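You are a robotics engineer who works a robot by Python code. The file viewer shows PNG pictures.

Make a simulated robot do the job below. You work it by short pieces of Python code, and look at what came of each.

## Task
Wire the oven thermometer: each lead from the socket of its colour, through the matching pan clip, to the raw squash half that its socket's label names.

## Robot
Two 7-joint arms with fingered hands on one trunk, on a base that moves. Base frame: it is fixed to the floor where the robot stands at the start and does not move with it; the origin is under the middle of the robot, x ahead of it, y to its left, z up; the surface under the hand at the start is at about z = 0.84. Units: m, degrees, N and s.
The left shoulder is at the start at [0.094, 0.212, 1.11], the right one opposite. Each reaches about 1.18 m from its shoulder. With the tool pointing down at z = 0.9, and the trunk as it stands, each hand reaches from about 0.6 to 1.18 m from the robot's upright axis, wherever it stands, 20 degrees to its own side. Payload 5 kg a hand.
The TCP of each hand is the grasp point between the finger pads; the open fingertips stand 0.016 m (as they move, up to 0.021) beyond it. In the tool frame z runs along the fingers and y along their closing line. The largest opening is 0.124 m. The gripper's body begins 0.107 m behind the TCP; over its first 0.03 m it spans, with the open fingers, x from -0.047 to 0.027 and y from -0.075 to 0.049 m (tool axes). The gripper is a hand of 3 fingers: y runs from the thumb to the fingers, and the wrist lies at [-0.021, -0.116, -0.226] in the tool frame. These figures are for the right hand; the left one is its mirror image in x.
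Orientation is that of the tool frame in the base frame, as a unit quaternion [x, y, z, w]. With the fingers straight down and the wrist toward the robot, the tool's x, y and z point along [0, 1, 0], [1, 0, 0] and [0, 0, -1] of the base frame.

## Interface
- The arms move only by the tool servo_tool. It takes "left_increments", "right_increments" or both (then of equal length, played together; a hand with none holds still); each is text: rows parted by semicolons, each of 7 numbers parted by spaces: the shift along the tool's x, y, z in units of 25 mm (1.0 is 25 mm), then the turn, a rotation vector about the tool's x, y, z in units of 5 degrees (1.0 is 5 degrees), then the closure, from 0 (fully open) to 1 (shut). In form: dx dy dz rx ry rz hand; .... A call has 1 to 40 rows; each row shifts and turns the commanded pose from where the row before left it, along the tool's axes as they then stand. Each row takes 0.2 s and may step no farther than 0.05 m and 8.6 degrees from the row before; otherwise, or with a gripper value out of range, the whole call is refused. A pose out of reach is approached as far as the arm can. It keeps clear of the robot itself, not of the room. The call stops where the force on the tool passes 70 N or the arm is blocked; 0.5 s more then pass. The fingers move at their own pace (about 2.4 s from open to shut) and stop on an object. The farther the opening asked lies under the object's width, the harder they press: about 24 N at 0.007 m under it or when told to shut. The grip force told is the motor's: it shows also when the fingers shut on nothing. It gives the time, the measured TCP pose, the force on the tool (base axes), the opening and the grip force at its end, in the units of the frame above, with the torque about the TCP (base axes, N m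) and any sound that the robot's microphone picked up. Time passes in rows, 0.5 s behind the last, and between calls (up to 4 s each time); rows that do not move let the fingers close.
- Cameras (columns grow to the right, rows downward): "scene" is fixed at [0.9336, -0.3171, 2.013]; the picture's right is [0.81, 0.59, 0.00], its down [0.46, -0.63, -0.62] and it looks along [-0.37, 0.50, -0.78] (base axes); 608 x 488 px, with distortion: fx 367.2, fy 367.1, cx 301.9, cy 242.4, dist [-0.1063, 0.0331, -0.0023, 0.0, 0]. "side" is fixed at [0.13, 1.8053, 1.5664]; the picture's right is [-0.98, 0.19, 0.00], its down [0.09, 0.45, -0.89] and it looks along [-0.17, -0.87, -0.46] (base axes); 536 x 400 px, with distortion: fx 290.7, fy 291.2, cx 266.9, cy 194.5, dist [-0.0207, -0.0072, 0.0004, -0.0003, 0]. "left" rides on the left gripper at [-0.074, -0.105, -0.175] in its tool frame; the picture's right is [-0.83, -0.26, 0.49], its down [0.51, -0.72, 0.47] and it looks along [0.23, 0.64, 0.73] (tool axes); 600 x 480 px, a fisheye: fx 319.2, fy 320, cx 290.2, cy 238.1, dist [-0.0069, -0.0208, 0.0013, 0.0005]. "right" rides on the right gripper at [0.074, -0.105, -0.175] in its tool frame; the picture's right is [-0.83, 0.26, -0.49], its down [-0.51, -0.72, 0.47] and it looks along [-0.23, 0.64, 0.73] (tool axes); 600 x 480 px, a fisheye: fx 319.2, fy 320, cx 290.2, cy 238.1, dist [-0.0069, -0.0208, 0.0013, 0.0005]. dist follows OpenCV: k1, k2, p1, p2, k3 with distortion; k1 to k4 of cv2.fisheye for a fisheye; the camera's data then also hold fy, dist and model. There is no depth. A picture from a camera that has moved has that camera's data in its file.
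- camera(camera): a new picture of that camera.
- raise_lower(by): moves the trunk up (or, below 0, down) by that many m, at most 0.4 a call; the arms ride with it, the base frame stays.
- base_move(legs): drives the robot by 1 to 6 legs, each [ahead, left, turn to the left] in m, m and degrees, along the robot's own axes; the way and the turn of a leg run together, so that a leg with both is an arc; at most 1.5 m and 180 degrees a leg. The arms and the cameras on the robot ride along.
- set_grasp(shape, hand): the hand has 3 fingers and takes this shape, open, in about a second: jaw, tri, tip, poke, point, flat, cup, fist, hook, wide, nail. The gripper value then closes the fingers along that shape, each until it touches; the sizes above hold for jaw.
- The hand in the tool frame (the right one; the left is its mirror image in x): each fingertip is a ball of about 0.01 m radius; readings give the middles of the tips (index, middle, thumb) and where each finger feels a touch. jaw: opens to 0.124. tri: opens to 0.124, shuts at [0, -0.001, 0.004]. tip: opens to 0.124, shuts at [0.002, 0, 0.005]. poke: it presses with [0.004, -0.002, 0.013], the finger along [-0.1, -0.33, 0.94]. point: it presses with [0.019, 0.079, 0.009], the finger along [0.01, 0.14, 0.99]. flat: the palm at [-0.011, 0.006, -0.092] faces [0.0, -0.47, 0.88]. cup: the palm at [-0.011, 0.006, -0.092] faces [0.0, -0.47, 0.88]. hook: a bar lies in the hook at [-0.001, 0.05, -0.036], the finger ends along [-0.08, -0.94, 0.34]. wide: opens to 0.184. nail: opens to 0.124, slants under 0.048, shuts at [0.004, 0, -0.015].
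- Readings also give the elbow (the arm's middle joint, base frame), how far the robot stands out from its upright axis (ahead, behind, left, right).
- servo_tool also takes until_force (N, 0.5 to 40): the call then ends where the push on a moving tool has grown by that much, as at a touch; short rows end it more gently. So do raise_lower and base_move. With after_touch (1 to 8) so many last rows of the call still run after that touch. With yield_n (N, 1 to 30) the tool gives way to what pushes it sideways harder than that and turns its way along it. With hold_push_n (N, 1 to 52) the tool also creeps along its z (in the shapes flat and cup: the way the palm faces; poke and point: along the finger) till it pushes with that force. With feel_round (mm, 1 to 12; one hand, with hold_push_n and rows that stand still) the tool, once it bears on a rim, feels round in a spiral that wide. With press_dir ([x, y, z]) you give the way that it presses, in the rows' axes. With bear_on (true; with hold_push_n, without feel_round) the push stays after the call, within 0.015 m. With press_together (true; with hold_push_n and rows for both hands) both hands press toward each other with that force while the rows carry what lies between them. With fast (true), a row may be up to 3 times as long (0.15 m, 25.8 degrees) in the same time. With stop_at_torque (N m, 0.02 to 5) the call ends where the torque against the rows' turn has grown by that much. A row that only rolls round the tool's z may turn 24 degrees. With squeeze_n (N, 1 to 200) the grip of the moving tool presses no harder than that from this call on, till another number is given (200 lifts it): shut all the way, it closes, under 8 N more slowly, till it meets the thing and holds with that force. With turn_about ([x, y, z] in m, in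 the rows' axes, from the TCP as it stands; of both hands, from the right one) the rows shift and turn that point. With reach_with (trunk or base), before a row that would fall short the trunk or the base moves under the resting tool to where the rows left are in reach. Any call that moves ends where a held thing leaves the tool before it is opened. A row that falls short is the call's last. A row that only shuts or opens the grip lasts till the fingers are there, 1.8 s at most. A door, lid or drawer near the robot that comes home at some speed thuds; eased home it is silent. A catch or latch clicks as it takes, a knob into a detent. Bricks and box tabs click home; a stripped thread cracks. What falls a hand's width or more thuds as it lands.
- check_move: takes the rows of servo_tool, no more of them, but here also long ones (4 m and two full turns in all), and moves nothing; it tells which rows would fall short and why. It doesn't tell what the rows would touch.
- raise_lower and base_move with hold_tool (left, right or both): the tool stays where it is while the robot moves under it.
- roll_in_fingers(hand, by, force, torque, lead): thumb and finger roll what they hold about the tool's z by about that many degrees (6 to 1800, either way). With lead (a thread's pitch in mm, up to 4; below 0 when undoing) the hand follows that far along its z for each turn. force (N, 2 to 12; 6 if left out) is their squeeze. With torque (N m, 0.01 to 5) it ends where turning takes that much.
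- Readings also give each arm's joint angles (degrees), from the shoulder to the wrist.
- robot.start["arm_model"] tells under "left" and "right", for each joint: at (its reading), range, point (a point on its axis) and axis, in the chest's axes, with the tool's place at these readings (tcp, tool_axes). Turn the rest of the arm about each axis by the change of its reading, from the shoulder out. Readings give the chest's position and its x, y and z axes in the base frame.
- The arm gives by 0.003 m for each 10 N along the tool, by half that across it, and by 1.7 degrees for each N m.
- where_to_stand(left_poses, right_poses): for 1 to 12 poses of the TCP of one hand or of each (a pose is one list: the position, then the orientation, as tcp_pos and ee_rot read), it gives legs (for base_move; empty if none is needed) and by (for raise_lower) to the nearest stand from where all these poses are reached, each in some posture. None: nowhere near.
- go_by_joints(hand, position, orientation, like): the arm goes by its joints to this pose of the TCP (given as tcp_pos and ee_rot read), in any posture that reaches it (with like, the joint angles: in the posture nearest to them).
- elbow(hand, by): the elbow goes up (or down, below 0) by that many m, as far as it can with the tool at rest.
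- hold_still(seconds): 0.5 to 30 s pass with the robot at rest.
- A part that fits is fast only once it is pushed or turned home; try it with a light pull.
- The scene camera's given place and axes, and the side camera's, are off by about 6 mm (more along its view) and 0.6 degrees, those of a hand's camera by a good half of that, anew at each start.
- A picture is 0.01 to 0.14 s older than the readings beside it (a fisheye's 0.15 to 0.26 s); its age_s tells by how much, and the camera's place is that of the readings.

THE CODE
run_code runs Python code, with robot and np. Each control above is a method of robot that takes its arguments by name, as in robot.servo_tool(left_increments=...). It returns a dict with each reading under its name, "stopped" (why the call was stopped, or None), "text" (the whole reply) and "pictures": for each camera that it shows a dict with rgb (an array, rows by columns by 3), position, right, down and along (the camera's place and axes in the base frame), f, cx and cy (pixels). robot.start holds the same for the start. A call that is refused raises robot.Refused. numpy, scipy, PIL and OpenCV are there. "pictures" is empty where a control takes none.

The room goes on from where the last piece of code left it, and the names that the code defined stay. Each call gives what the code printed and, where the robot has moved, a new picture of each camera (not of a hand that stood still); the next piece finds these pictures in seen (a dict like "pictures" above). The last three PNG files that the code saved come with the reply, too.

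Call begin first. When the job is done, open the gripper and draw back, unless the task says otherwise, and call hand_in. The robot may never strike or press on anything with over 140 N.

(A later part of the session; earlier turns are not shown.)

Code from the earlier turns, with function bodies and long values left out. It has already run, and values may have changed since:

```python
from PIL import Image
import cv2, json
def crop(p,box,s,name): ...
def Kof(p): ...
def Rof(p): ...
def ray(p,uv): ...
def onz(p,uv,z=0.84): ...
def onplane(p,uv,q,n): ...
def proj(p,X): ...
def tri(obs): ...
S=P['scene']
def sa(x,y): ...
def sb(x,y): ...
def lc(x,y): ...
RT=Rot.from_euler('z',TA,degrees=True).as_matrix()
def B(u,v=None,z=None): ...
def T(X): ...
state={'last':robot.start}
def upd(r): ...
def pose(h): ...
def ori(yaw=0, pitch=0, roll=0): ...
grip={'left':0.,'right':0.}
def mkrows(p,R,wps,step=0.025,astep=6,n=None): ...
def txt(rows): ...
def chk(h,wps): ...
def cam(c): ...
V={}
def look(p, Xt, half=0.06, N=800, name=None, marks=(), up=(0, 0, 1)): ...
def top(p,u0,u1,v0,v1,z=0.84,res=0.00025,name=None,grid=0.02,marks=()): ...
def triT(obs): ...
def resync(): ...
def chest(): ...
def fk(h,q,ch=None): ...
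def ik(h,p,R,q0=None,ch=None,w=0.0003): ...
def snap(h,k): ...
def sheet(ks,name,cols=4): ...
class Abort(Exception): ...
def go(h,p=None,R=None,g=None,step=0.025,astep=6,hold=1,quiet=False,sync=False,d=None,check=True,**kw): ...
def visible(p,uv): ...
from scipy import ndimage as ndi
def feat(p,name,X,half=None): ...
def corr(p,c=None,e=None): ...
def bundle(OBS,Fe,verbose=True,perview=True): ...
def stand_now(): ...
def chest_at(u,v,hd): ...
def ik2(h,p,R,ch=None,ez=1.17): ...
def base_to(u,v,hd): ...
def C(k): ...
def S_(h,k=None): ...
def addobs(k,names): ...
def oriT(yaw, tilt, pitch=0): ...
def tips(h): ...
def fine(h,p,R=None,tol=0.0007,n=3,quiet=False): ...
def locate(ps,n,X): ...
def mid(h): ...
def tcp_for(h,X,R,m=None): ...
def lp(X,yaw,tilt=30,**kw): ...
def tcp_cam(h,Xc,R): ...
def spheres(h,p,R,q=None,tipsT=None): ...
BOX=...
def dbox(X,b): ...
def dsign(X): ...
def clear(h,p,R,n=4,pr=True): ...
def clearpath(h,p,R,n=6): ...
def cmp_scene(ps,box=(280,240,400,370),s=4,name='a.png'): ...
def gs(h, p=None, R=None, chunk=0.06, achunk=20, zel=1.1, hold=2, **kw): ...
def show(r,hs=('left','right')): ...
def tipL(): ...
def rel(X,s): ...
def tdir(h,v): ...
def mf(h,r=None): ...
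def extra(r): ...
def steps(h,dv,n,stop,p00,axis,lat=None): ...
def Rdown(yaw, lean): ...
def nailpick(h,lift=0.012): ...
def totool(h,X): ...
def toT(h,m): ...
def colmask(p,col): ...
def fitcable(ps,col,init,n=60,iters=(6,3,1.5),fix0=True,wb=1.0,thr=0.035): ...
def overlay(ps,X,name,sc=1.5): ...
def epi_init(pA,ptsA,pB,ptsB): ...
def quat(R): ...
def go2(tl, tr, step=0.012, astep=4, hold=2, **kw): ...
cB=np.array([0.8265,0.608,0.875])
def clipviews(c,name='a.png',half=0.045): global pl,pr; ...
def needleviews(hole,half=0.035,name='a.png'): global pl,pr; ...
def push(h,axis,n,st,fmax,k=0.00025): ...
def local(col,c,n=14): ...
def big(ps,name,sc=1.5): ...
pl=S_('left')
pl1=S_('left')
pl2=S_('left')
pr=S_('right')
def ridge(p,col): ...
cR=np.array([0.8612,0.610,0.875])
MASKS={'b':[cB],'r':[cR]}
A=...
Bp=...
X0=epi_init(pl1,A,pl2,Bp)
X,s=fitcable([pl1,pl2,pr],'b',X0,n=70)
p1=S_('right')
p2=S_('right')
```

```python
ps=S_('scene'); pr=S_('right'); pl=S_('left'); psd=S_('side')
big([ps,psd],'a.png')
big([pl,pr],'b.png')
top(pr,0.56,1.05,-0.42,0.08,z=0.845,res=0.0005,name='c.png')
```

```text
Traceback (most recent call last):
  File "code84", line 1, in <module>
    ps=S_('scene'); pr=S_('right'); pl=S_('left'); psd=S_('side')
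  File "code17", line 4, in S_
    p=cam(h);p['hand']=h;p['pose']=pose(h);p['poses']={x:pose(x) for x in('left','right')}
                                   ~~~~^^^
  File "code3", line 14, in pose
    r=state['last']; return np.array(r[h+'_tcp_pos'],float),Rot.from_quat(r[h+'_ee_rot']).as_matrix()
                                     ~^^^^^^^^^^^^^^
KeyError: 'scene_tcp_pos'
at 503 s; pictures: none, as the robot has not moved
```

```python
print(BOX)
ps=cam('scene'); pr=S_('right'); pl=S_('left'); psd=cam('side')
big([ps],'a.png',2)
big([pl,pr],'b.png')
top(pr,0.56,1.05,-0.42,0.08,z=0.845,res=0.0005,name='c.png');
```

```text
{'table': ((0.825, 0.25, 0.82), (0.257, 0.645, 0.0213), 0), 'therm': ((0.7985, 0.7785, 0.894), (0.04, 0.07, 0.053), 12), 'pan': ((0.913, 0.44, 0.85), (0.113, 0.178, 0.013), 0), 'sqL': ((0.92, 0.54, 0.87), (0.07, 0.045, 0.032), 0), 'sqR': ((0.92, 0.36, 0.87), (0.07, 0.045, 0.032), 0), 'clips': ((0.84, 0.612, 0.87), (0.028, 0.006, 0.018), 0), 'cheese': ((0.716, 0.4075, 0.86), (0.025, 0.025, 0.022), 0), 'bowl': ((0.711, 0.279, 0.865), (0.048, 0.048, 0.027), 0), 'post': ((0.6766, 0.124, 0.89), (0.022, 0.022, 0.055), 0), 'millbase': ((0.675, 0.08, 0.85), (0.05, 0.09, 0.015), 0), 'housing': ((0.8, 0.155, 0.89), (0.04, 0.045, 0.056), 0), 'drum': ((0.79, 0.036, 0.885), (0.032, 0.032, 0.05), 0), 'redbox': ((0.802, -0.098, 0.873), (0.03, 0.03, 0.033), 0), 'hopper': ((0.805, -0.317, 0.872), (0.03, 0.03, 0.032), 0), 'crank': ((0.645, -0.28, 0.858), (0.025, 0.05, 0.018), 0), 'wall': ((1.2, 0.3, 1.2), (0.11, 2, 1), 0)}
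at 503 s; pictures: a.png, b.png, c.png
```

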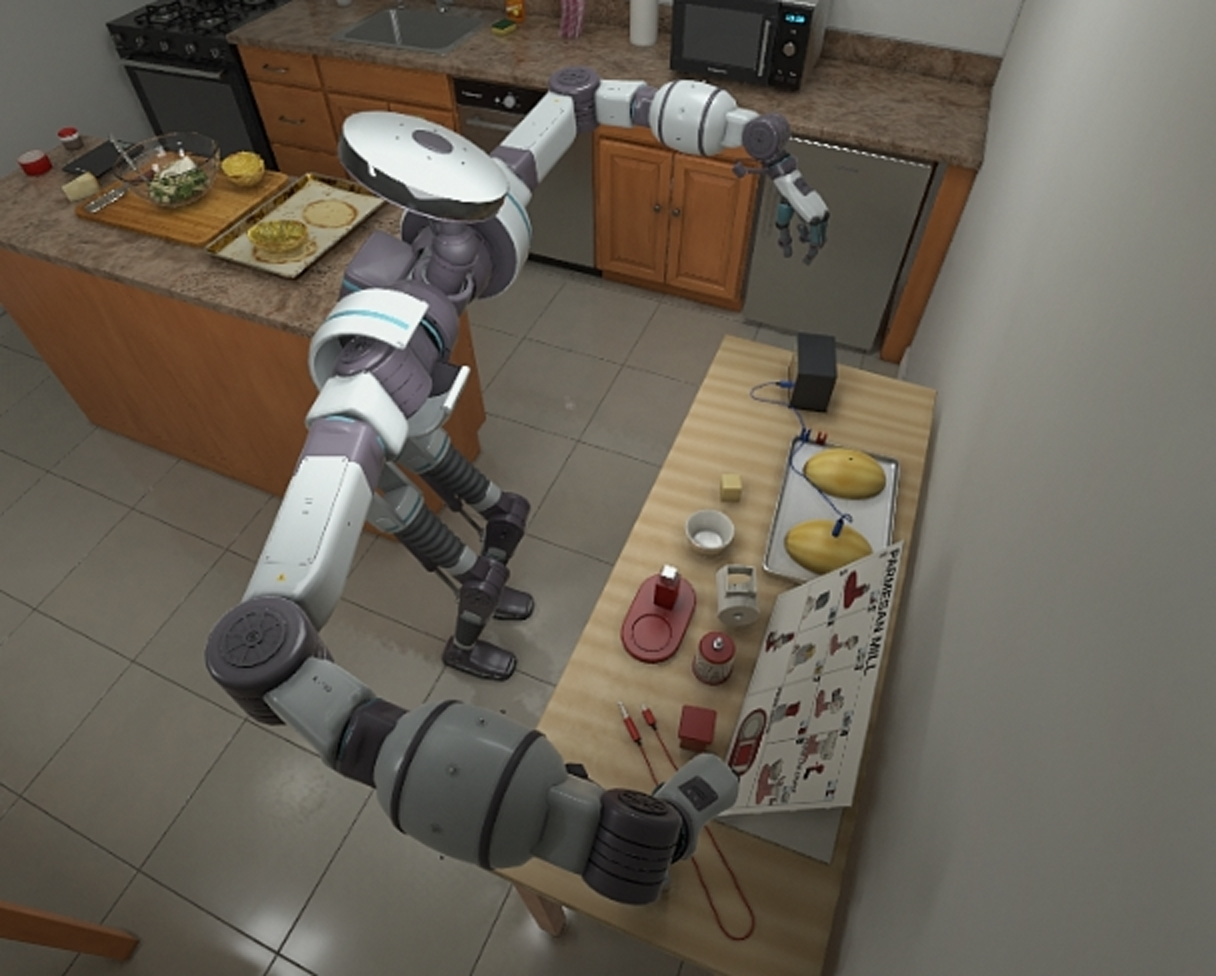

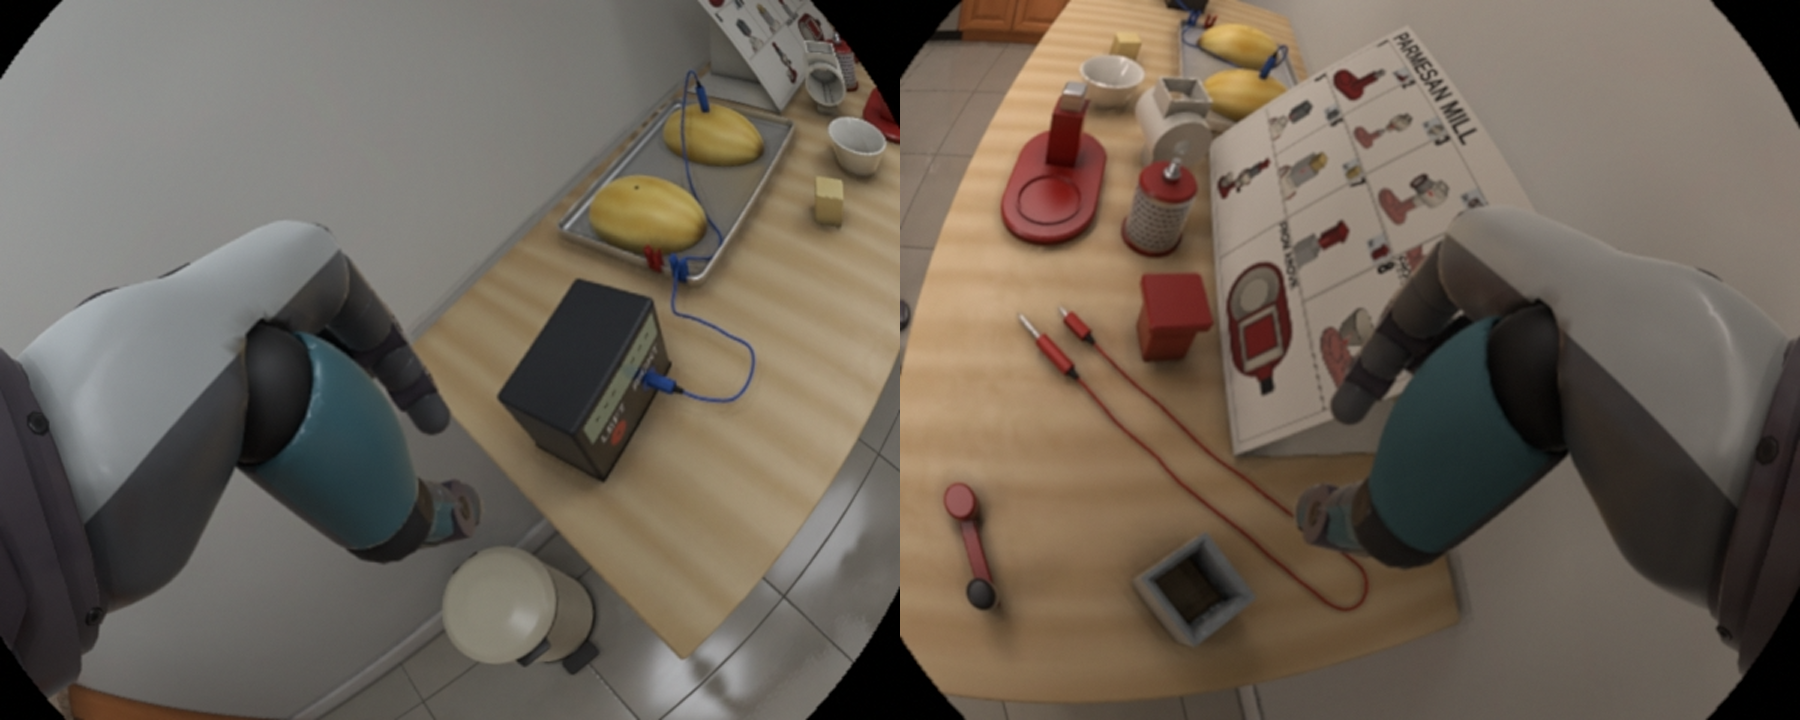

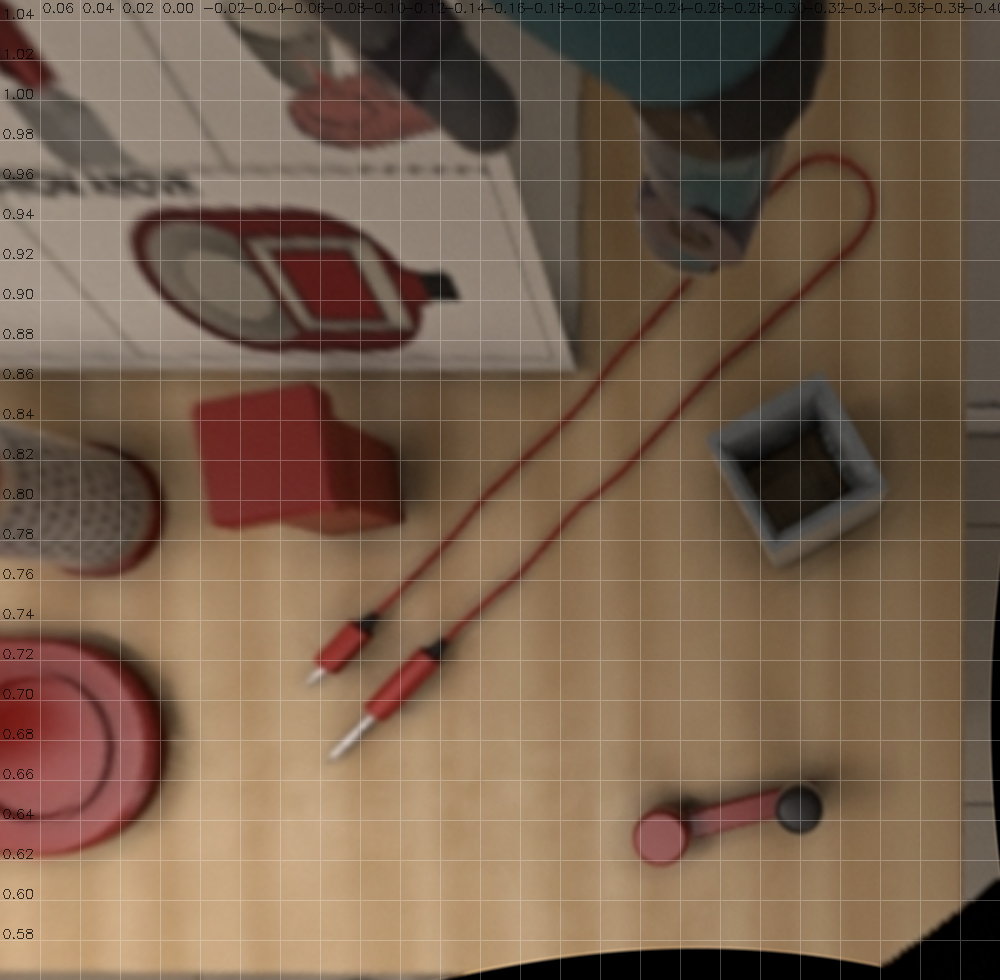

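```python
r=state['last'];print(r['right_fingertips'],r['right_finger_gap'],r['left_fingertips'])
print(pose('right'),T(pose('right')[0]),stand_now())
Rp=ori(46,0)
for p in [(0.70,-0.13,1.0),(0.70,-0.13,0.865),(0.66,-0.17,0.865)]:
    clear('right',np.array(p),Rp)
Rn=oriT(46,30)
for p in [(0.675,-0.155,0.87)]:
    clear('right',np.array(p),Rn)
for p,R in [((0.85,-0.25,1.2),Rn),((0.80,-0.17,1.45),oriT(46,30,30)),((0.75,-0.1,1.6),oriT(46,30,60))]:
    clear('right',np.array(p),R)
```

```text
[[0.0015, 0.0255, 0.0048], [-0.0123, -0.0045, -0.057], [0.0007, -0.0276, 0.0027]] 0.0357 [[-0.0018, 0.0244, 0.0046], [0.0121, -0.004, -0.0559], [0.0001, -0.0246, 0.0034]]
(array([ 0.8762, -0.0661,  1.0519]), array([[-0.9562,  0.2927,  0.004 ],
       [ 0.2927,  0.9562, -0.0006],
       [-0.004 ,  0.0006, -1.    ]])) [ 0.8361 -0.2703  1.0519] (0.09853498994817562, 0.297573950062691, 10.200000000000001)
right [ 0.7  -0.13  1.  ] J [ 135  104 -109  117  101  -58  -26] ik 0.000 [('redbox', 0.098, 'hand0'), ('drum', 0.124, 'hand2'), ('crank', 0.139, 'hand1'), ('table', 0.145, 'hand0')]
right [ 0.7   -0.13   0.865] J [ 129  100 -121  113  100  -40  -32] ik 0.000 [('table', 0.01, 'hand0'), ('redbox', 0.018, 'hand3'), ('crank', 0.058, 'hand4'), ('millbase', 0.076, 'hand2')]
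right [ 0.66  -0.17   0.865] J [ 129  107 -120  114  102  -44  -39] ik 0.000 [('table', 0.01, 'hand0'), ('crank', 0.021, 'hand4'), ('redbox', 0.062, 'hand3'), ('millbase', 0.115, 'hand2')]
right [ 0.675 -0.155  0.87 ] J [ 127   95 -124   94  139  -59  -50] ik 0.000 [('table', 0.015, 'hand0'), ('crank', 0.025, 'hand4'), ('redbox', 0.031, 'hand6'), ('hopper', 0.078, 'hand7')]
right [ 0.85 -0.25  1.2 ] J [ 141   73 -108   53  139  -96  -40] ik 0.000 [('sign', 0.152, 'hand3'), ('wall', 0.154, 'hand6'), ('hopper', 0.283, 'hand1'), ('redbox', 0.301, 'hand0')]
right [ 0.8  -0.17  1.45] J [151  79 -92  67 150 -87 -28] ik 0.000 [('wall', 0.23, 'hand6'), ('sign', 0.388, 'hand1'), ('crank', 0.428, 'elbow'), ('table', 0.438, 'elbow')]
right [ 0.75 -0.1   1.6 ] J [136  83 -67  81 164 -64 -33] ik 0.000 [('wall', 0.304, 'hand3'), ('crank', 0.417, 'elbow'), ('table', 0.423, 'elbow'), ('hopper', 0.486, 'fore0')]
at 503 s; pictures: none, as the robot has not moved
```

```python
V['r0']=pr
Rp=ori(46,0)
gs('right',(0.73,-0.17,1.02),Rp)
gs('right',(0.705,-0.135,0.92),Rp)
pr=S_('right','r1')
a=top(pr,0.64,0.80,-0.20,-0.04,z=0.8475,res=0.0002,grid=0.01,marks=[(0.708,-0.122),(0.726,-0.092)])
b=top(V['r0'],0.64,0.80,-0.20,-0.04,z=0.8475,res=0.0002,grid=0.01,marks=[(0.708,-0.122),(0.726,-0.092)])
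Image.fromarray(np.hstack([a,b])).save('a.png')
print(tips('right'))
```

```text
right T [ 0.7253 -0.1681  1.0201] z [ 0.001 -0.003 -1.   ] y [ 0.7    0.714 -0.001] F [-0.5  0.5  0. ] gap 0.0357 gf 0.0 J [ 139  102 -108  110  104  -62  -30] el [ 0.23 -0.37  1.21] 
right T [ 0.7002 -0.1334  0.9193] z [-0.002 -0.004 -1.   ] y [ 0.699  0.715 -0.004] F [ 0.2  0.  -0.3] gap 0.0357 gf 0.1 J [ 133  103 -116  116   99  -49  -29] el [ 0.22 -0.37  1.21] 
[[ 0.7169 -0.1141  0.9144]
 [ 0.7059 -0.145   0.9763]
 [ 0.6804 -0.1526  0.9167]]
at 512 s; pictures: scene, right, side, a.png
```

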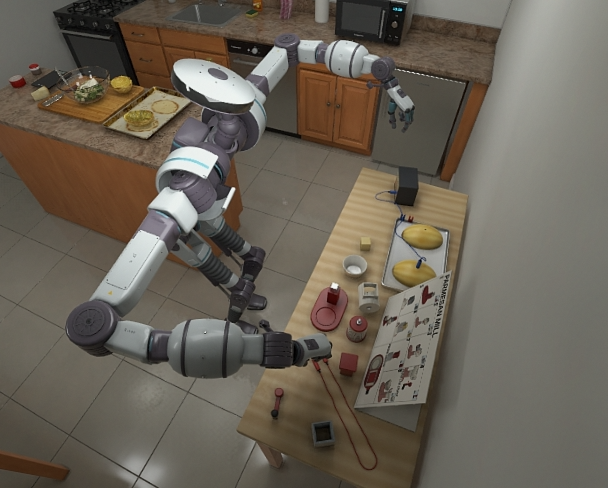

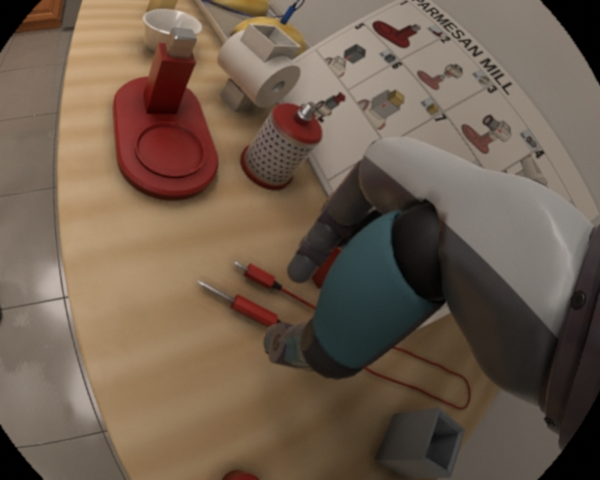

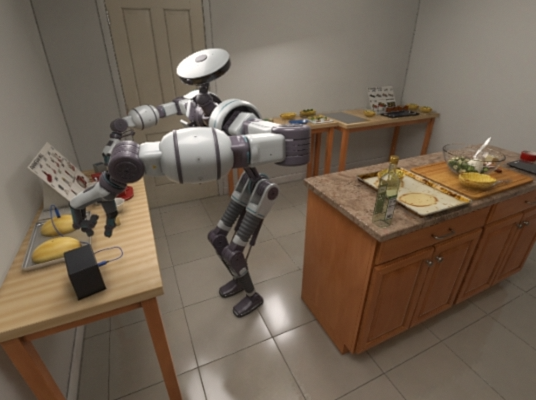

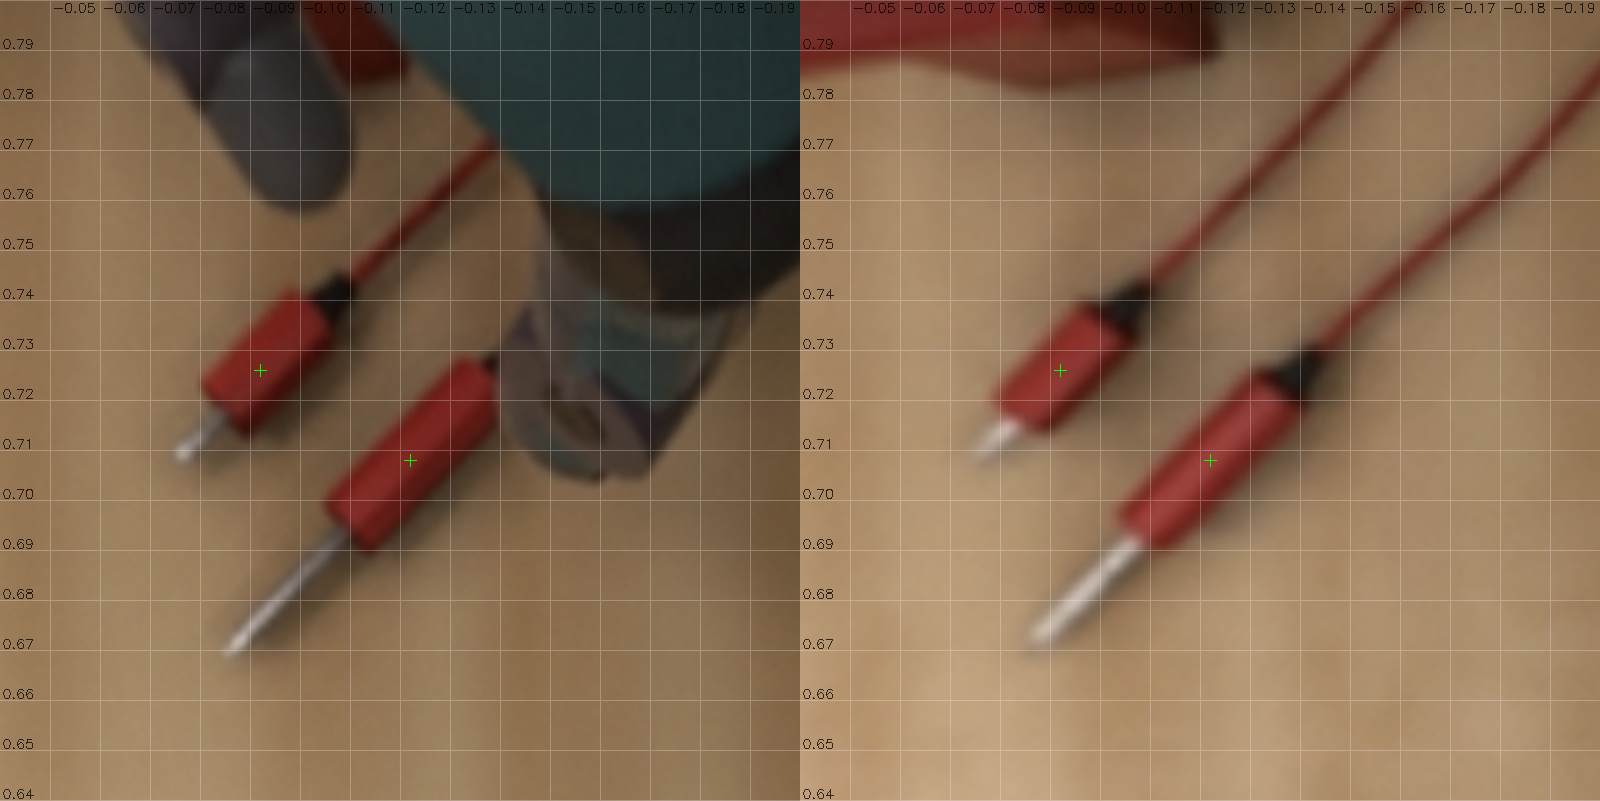

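```python
mi=np.array(state['last']['right_fingertips'][0])
tg=np.array([0.725,-0.1149,0.8545])
p=tcp_for('right',tg,Rp,mi);print(p);clear('right',p,Rp)
go('right',p+[0,0,0.025],Rp,step=0.01,hold=2);fine('right',p+[0,0,0.025],Rp)
r=go('right',d=(0,0,-0.025),step=0.002,until_force=2,hold=2);print(tips('right'))
pr=S_('right')
a=top(pr,0.62,0.80,-0.22,-0.04,z=0.8475,res=0.00025,grid=0.01)
if not r['stopped']:
    r=go('right',d=(-0.695*0.025,-0.719*0.025,0),step=0.003,until_force=3,hold=2);print(tips('right'))
pr=S_('right')
b=top(pr,0.62,0.80,-0.22,-0.04,z=0.8475,res=0.00025,grid=0.01)
Image.fromarray(np.hstack([a,b])).save('a.png')
```

```text
[ 0.7084 -0.1343  0.8593]
right [ 0.708 -0.134  0.859] J [ 131  100 -122  112  100  -41  -33] ik 0.000 [('table', 0.004, 'hand0'), ('redbox', 0.01, 'hand3'), ('crank', 0.053, 'hand4'), ('millbase', 0.079, 'hand2')]
right T [ 0.7047 -0.1345  0.8851] z [-0.002 -0.004 -1.   ] y [ 0.699  0.715 -0.004] F [ 0.2  0.2 -0.4] gap 0.0357 gf 0.0 J [ 131  102 -118  114  100  -44  -30] el [ 0.23 -0.37  1.21] 
right T [ 0.7071 -0.1343  0.8855] z [-0.006  0.006 -1.   ] y [ 0.694  0.72  -0.   ] F [ 0.1  0.  -0. ] gap 0.0357 gf 0.0 J [ 131  101 -118  113  101  -45  -32] el [ 0.24 -0.38  1.21] 
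right T [ 0.7074 -0.1348  0.8602] z [-0.006  0.006 -1.   ] y [ 0.694  0.72  -0.   ] F [-0.1  0.3  0.4] gap 0.0357 gf 0.0 J [ 129  100 -120  112  101  -41  -33] el [ 0.24 -0.38  1.21] 
[[ 0.724  -0.1154  0.8554]
 [ 0.7135 -0.1469  0.9171]
 [ 0.6877 -0.1542  0.8575]]
right T [ 0.6889 -0.1523  0.8594] z [-0.006  0.006 -1.   ] y [ 0.694  0.72  -0.   ] F [0.1 0.  0.4] gap 0.0359 gf 0.0 J [ 133  104 -124  112  101  -43  -36] el [ 0.22 -0.37  1.2 ] [[0.0007, 0.0203, 0.0099], None, None]
[[ 0.707  -0.132   0.8545]
 [ 0.695  -0.1644  0.9163]
 [ 0.6692 -0.1716  0.8567]]
at 521 s; pictures: scene, right, side, a.png
```

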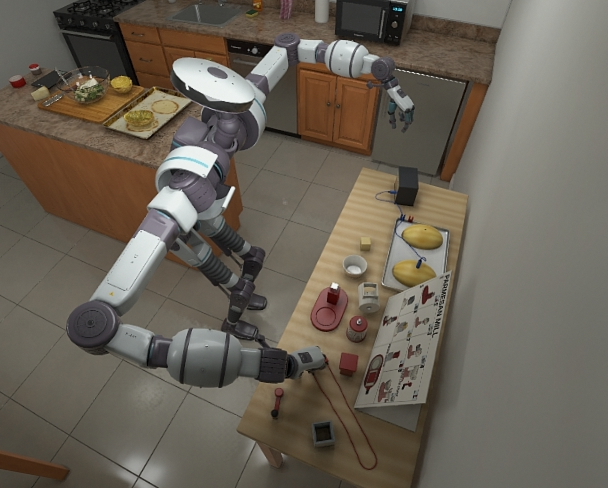

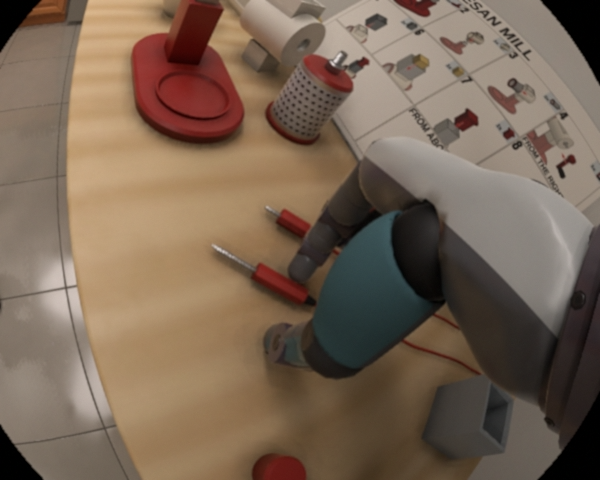

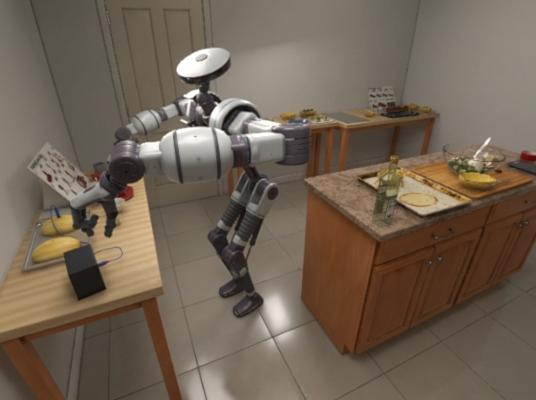

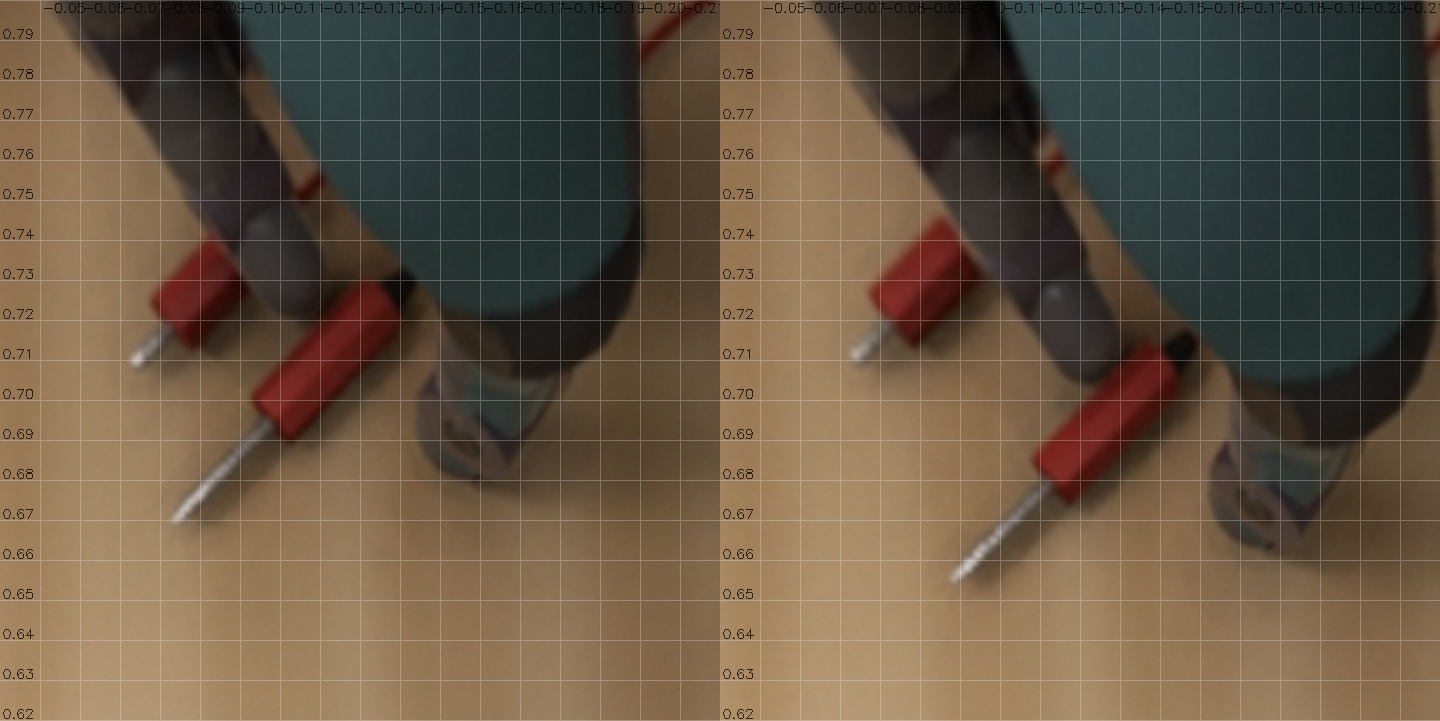

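```python
r=go('right',d=(-0.695*0.016,-0.719*0.016,0),step=0.003,until_force=3,hold=2);print(tips('right'))
go('right',d=(0.695*0.008,0.719*0.008,0.002),step=0.004,quiet=True)
go('right',d=(0,0,0.075),step=0.015,hold=2)
Rn=oriT(46,30)
gs('right',(0.69,-0.16,0.945),Rn)
r=upd(robot.set_grasp(shape='nail',hand='right'));grip['right']=0;resync();show(r,('right',))
r=go('right',g=0.8,hold=8);print(r['right_fingertips'])
pr=S_('right','r2')
top(pr,0.60,0.80,-0.26,-0.04,z=0.8475,res=0.00022,grid=0.01,name='a.png');
```

```text
right T [ 0.6793 -0.1638  0.8604] z [-0.006  0.006 -1.   ] y [ 0.694  0.72  -0.   ] F [0.2 0.5 0.7] gap 0.0359 gf 0.1 J [ 133  105 -123  112  102  -44  -38] el [ 0.2  -0.37  1.2 ] [[0.0015, 0.02, 0.0098], None, None]
[[ 0.6974 -0.1436  0.8555]
 [ 0.6854 -0.1759  0.9173]
 [ 0.6596 -0.1832  0.8577]]
right T [ 0.683  -0.157   0.9387] z [-0.004  0.005 -1.   ] y [0.694 0.72  0.   ] F [ 0.4 -0.1  0.2] gap 0.0358 gf 0.0 J [ 134  106 -114  115  102  -54  -33] el [ 0.19 -0.37  1.2 ] 
right T [ 0.6875 -0.1601  0.9464] z [-0.354  0.347 -0.869] y [ 0.7    0.714 -0.   ] F [-0.4 -0.   0.2] gap 0.0358 gf 0.0 J [ 135   98 -119   96  133  -67  -40] el [ 0.27 -0.37  1.22] 
right T [ 0.6873 -0.16    0.9465] z [-0.353  0.344 -0.87 ] y [ 0.7    0.714 -0.002] F [ 0.1 -0.2  0.9] gap 0.1091 gf 0.1 J [ 135   98 -119   96  133  -67  -40] el [ 0.27 -0.37  1.22] 
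right T [ 0.6873 -0.16    0.9465] z [-0.353  0.344 -0.87 ] y [ 0.7    0.714 -0.002] F [ 0.  0. -0.] gap 0.0253 gf 0.2 J [ 135   98 -119   96  133  -67  -40] el [ 0.27 -0.37  1.22] 
[[0.0052, 0.0228, -0.0145], [-0.0123, -0.0045, -0.057], [0.003, -0.0236, -0.0164]]
at 533 s; pictures: scene, right, side, a.png
```

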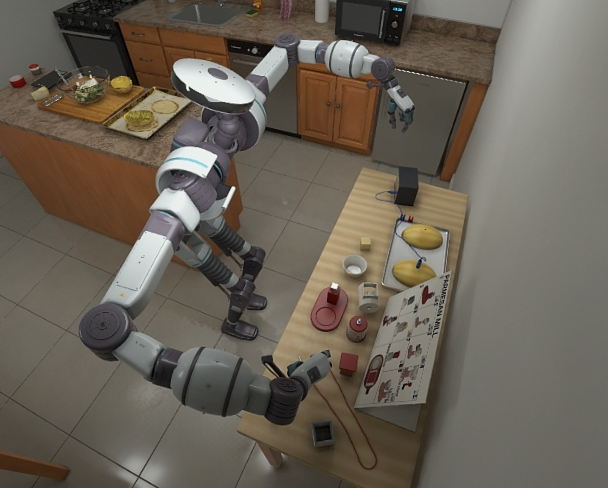

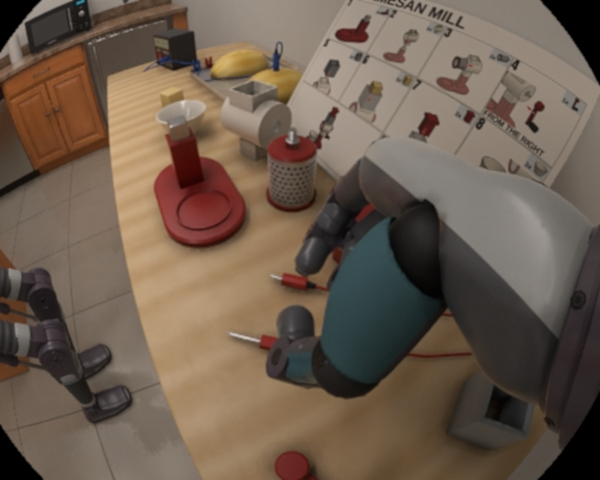

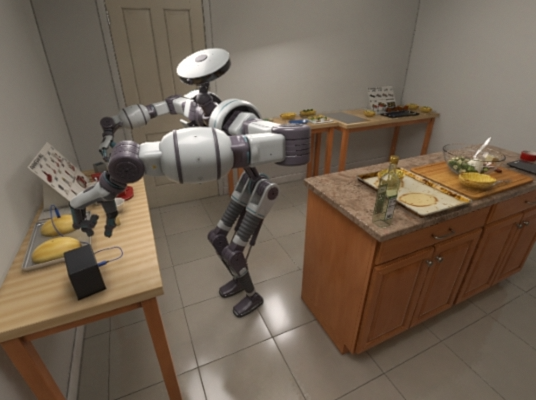

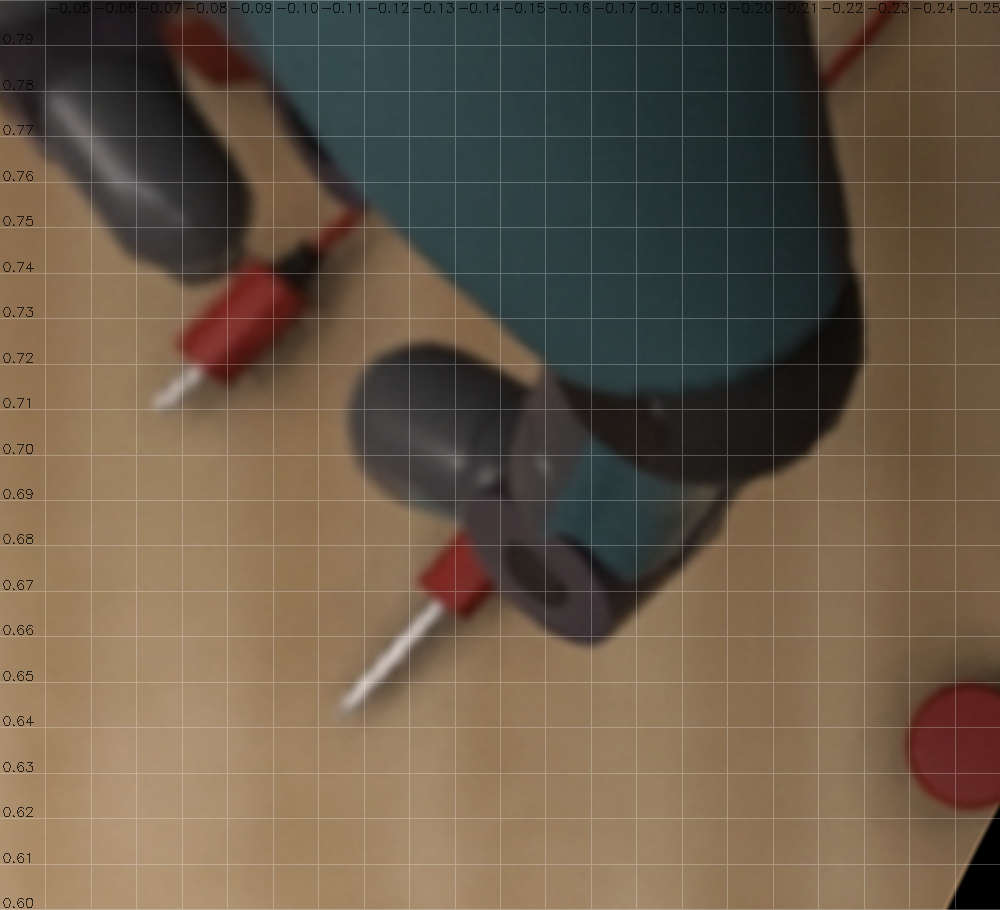

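```python
Rn=oriT(46.5,30)
tg=np.array([0.6825,-0.1515,0.871])
p=tcp_for('right',tg,Rn);clear('right',p,Rn)
gs('right',p+[0,0,0.03],Rn);go('right',p,Rn,step=0.005,until_force=2,hold=2);fine('right',p,Rn)
print(tips('right'))
pr=S_('right','r3')
t=tips('right');c=(t[0]+t[2])/2
top(pr,0.62,0.76,-0.22,-0.06,z=0.8475,res=0.00018,grid=0.01,name='a.png',marks=[c,t[0],t[2]]);
```

```text
right [ 0.68  -0.148  0.856] J [ 130   94 -127   94  139  -58  -50] ik 0.000 [('table', 0.001, 'hand0'), ('redbox', 0.017, 'hand6'), ('crank', 0.023, 'hand5'), ('hopper', 0.072, 'hand8')]
right T [ 0.6783 -0.1465  0.8851] z [-0.363  0.347 -0.865] y [0.689 0.725 0.002] F [ 0.3  0.1 -0.5] gap 0.0253 gf 0.1 J [ 130   95 -123   96  137  -61  -47] el [ 0.28 -0.37  1.22] 
right T [ 0.6794 -0.1469  0.8545] z [-0.363  0.347 -0.865] y [0.689 0.725 0.002] F [0.1 0.3 0. ] gap 0.0253 gf 0.1 J [ 127   94 -125   94  140  -58  -51] el [ 0.3  -0.37  1.22] 
right T [ 0.6806 -0.1498  0.8559] z [-0.359  0.339 -0.87 ] y [ 0.69   0.724 -0.003] F [-0.2  0.3  0.1] gap 0.0253 gf 0.0 J [ 127   94 -125   94  139  -58  -50] el [ 0.29 -0.37  1.22] 
[[ 0.6982 -0.1351  0.871 ]
 [ 0.7056 -0.1798  0.8994]
 [ 0.6683 -0.1707  0.8717]]
at 538 s; pictures: scene, right, side, a.png
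```

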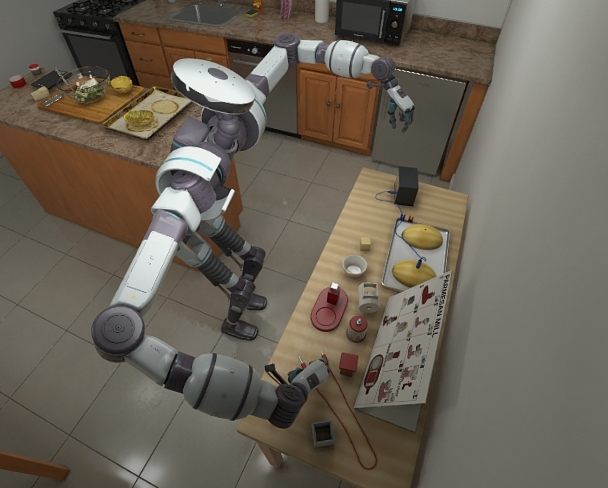

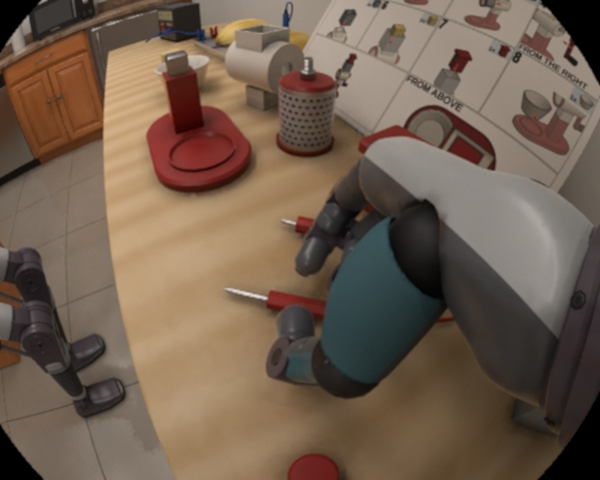

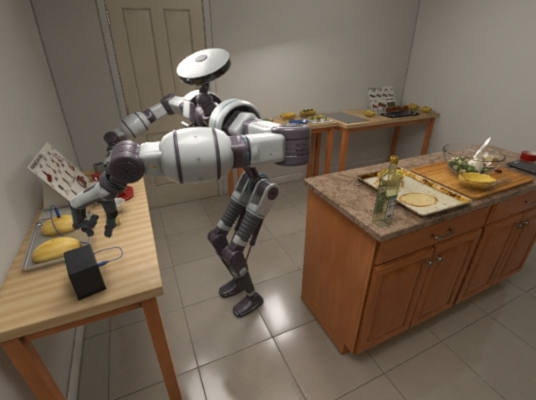

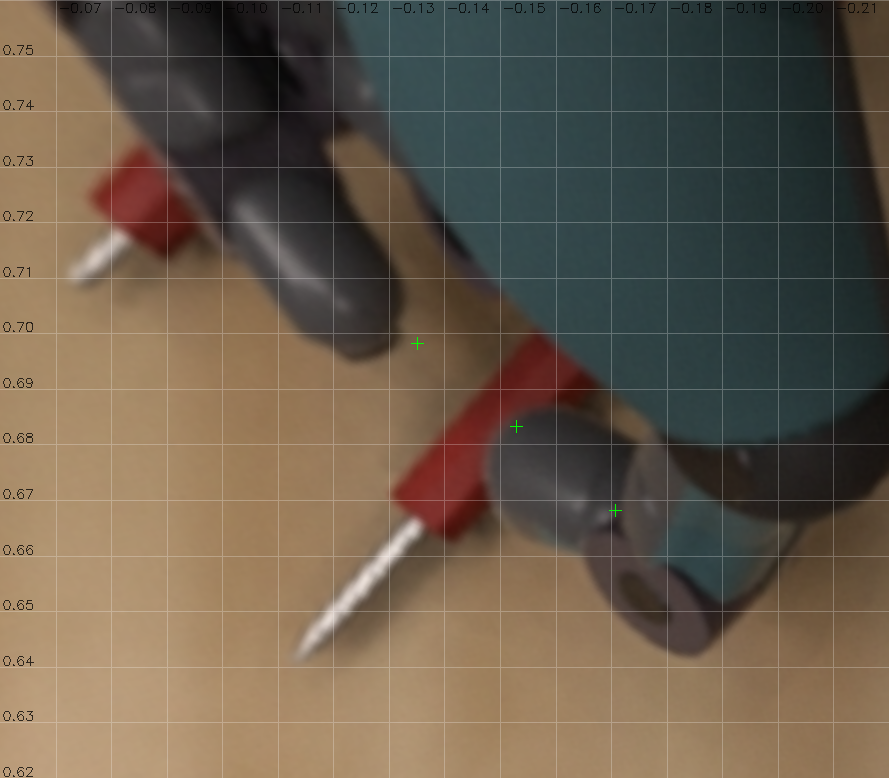

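```python
go('right',d=(-0.0002,0.002,0),hold=2,quiet=True)
nailpick('right')
pr=S_('right','r4')
t=tips('right');c=(t[0]+t[2])/2
look(pr,c,0.06,800,'a.png');
```

```text
(resync; err 0.0050 0.3)
right T [ 0.6796 -0.1459  0.8359] z [-0.359  0.339 -0.87 ] y [ 0.69   0.724 -0.003] F [ 0.2 -0.4  0.2] gap 0.0258 gf 0.0 J [ 125   92 -126   93  141  -56  -53] el [ 0.3  -0.37  1.23] [None, None, [-0.0034, -0.0221, -0.0057]]
  stopped: stopped in row 23 (right hand): the force on the tool changed by as much as was asked; the commanded pose now lies on the row's line, as far along as the tool got {} t 544.0
[[ 0.6973 -0.1312  0.851 ]
 [ 0.7047 -0.1759  0.8794]
 [ 0.6679 -0.1662  0.8524]]
   (resync; err 0.0006 0.0)
right T [ 0.6801 -0.1459  0.8354] z [-0.359  0.339 -0.87 ] y [ 0.69   0.724 -0.003] F [0.3 0.  2.9] gap 0.0068 gf 5.4 J [ 125   92 -126   93  141  -56  -53] el [ 0.31 -0.36  1.23] [[0.0036, 0.0038, -0.0118], None, [0.002, -0.0102, -0.0133]]
[[0.0057, 0.0118, -0.0138], [-0.0131, -0.0026, -0.0684], [0.0025, -0.0174, -0.0161]] [[ 0.6896 -0.1386  0.8502]
 [ 0.711  -0.1789  0.8884]
 [ 0.6723 -0.1625  0.8507]]
right T [ 0.6782 -0.148   0.845 ] z [-0.359  0.339 -0.87 ] y [ 0.69   0.724 -0.003] F [ 0.   0.1 -0.2] gap 0.006 gf 3.2 J [ 126   93 -124   94  140  -57  -52] el [ 0.3  -0.37  1.22] [[0.0045, 0.0035, -0.0117], None, [0.0015, -0.0084, -0.0126]]
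right T [ 0.6782 -0.148   0.845 ] z [-0.359  0.339 -0.87 ] y [ 0.69   0.724 -0.003] F [ 0.1  0.  -0.4] gap 0.0065 gf 3.7 J [ 126   93 -124   94  140  -57  -52] el [ 0.3  -0.37  1.22] [[0.0039, 0.0041, -0.0124], None, [0.003, -0.0089, -0.0139]]
right T [ 0.6782 -0.148   0.845 ] z [-0.359  0.339 -0.87 ] y [ 0.69   0.724 -0.003] F [ 0.2  0.1 -0.5] gap 0.0058 gf 6.7 J [ 126   93 -124   94  140  -57  -52] el [ 0.3  -0.37  1.22] [[0.0044, 0.0035, -0.0119], None, [0.0029, -0.0082, -0.0123]]
right T [ 0.6782 -0.148   0.8449] z [-0.359  0.339 -0.87 ] y [ 0.69   0.724 -0.003] F [ 0.1 -0.  -0.1] gap 0.0057 gf 11.1 J [ 126   93 -124   94  140  -57  -52] el [ 0.3  -0.37  1.22] [[0.0036, 0.0042, -0.0118], None, [0.0036, -0.0095, -0.0118]]
[[0.0057, 0.0123, -0.0151], [-0.0125, -0.002, -0.0714], [0.003, -0.0155, -0.0153]] [[ 0.6885 -0.1408  0.8608]
 [ 0.7103 -0.1812  0.9008]
 [ 0.6711 -0.1626  0.8597]]
at 555 s; pictures: scene, right, side, a.png
```

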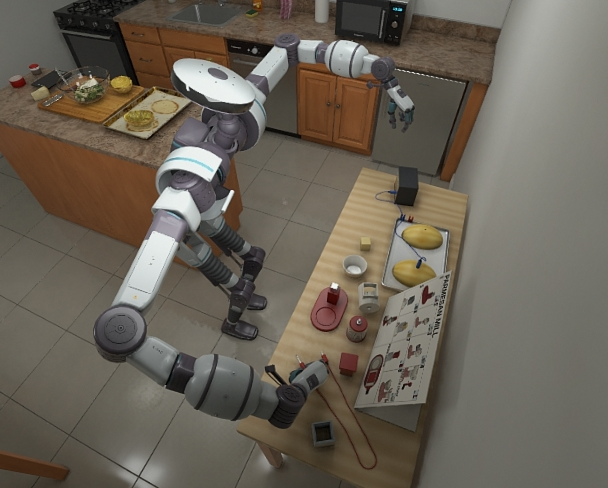

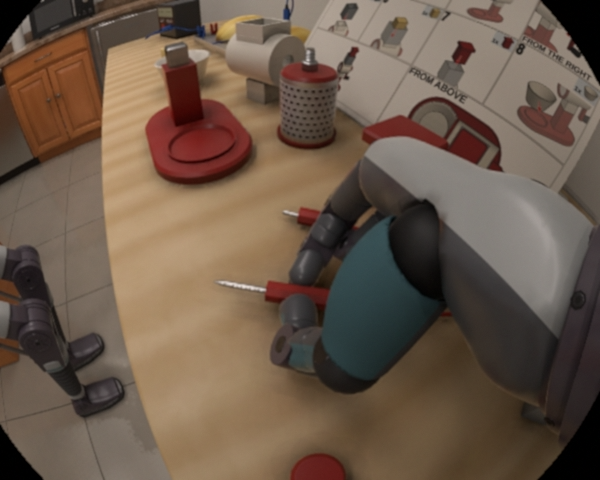

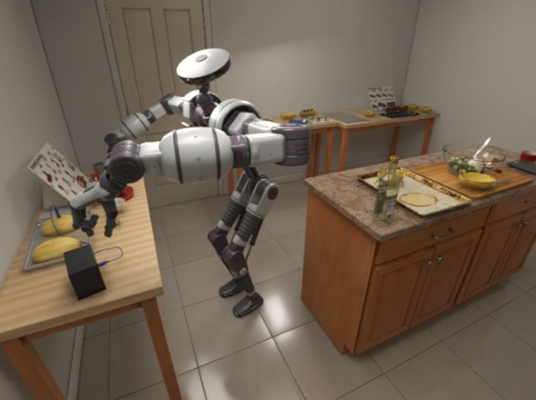

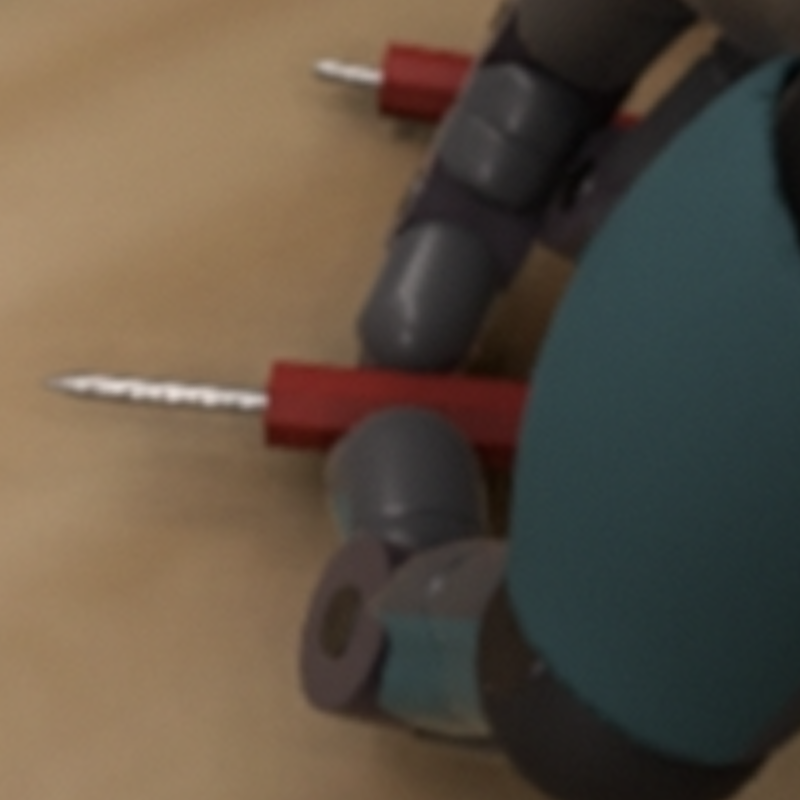

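```python
go('right',d=(0.002,-0.002,0.03),step=0.008,quiet=True)
gs('right',(0.70,-0.17,0.96),oriT(46,32),step=0.012)
gs('right',(0.75,-0.21,1.06),oriT(42,36,5),step=0.012)
ps=cam('scene');pr=S_('right')
cmp_scene([S,ps],box=(220,300,460,488),s=3.5 if False else 4)
```

```text
right T [ 0.7    -0.172   0.9598] z [-0.386  0.371 -0.845] y [0.692 0.722 0.001] F [-0.5 -0.1 -0.2] gap 0.0056 gf 10.8 J [ 128   95 -113   91  138  -71  -42] el [ 0.29 -0.37  1.23] [[0.004, 0.0037, -0.0108], None, [0.0046, -0.0093, -0.012]]
right T [ 0.7514 -0.2111  1.0589] z [-0.349  0.485 -0.801] y [0.738 0.67  0.084] F [ 0.1 -0.4 -0.3] gap 0.0056 gf 10.8 J [ 129   91 -105   79  144  -80  -39] el [ 0.31 -0.36  1.24] [[0.0042, 0.0038, -0.0108], None, [0.0041, -0.0089, -0.011]]
at 561 s; pictures: scene, right, side, a.png
```

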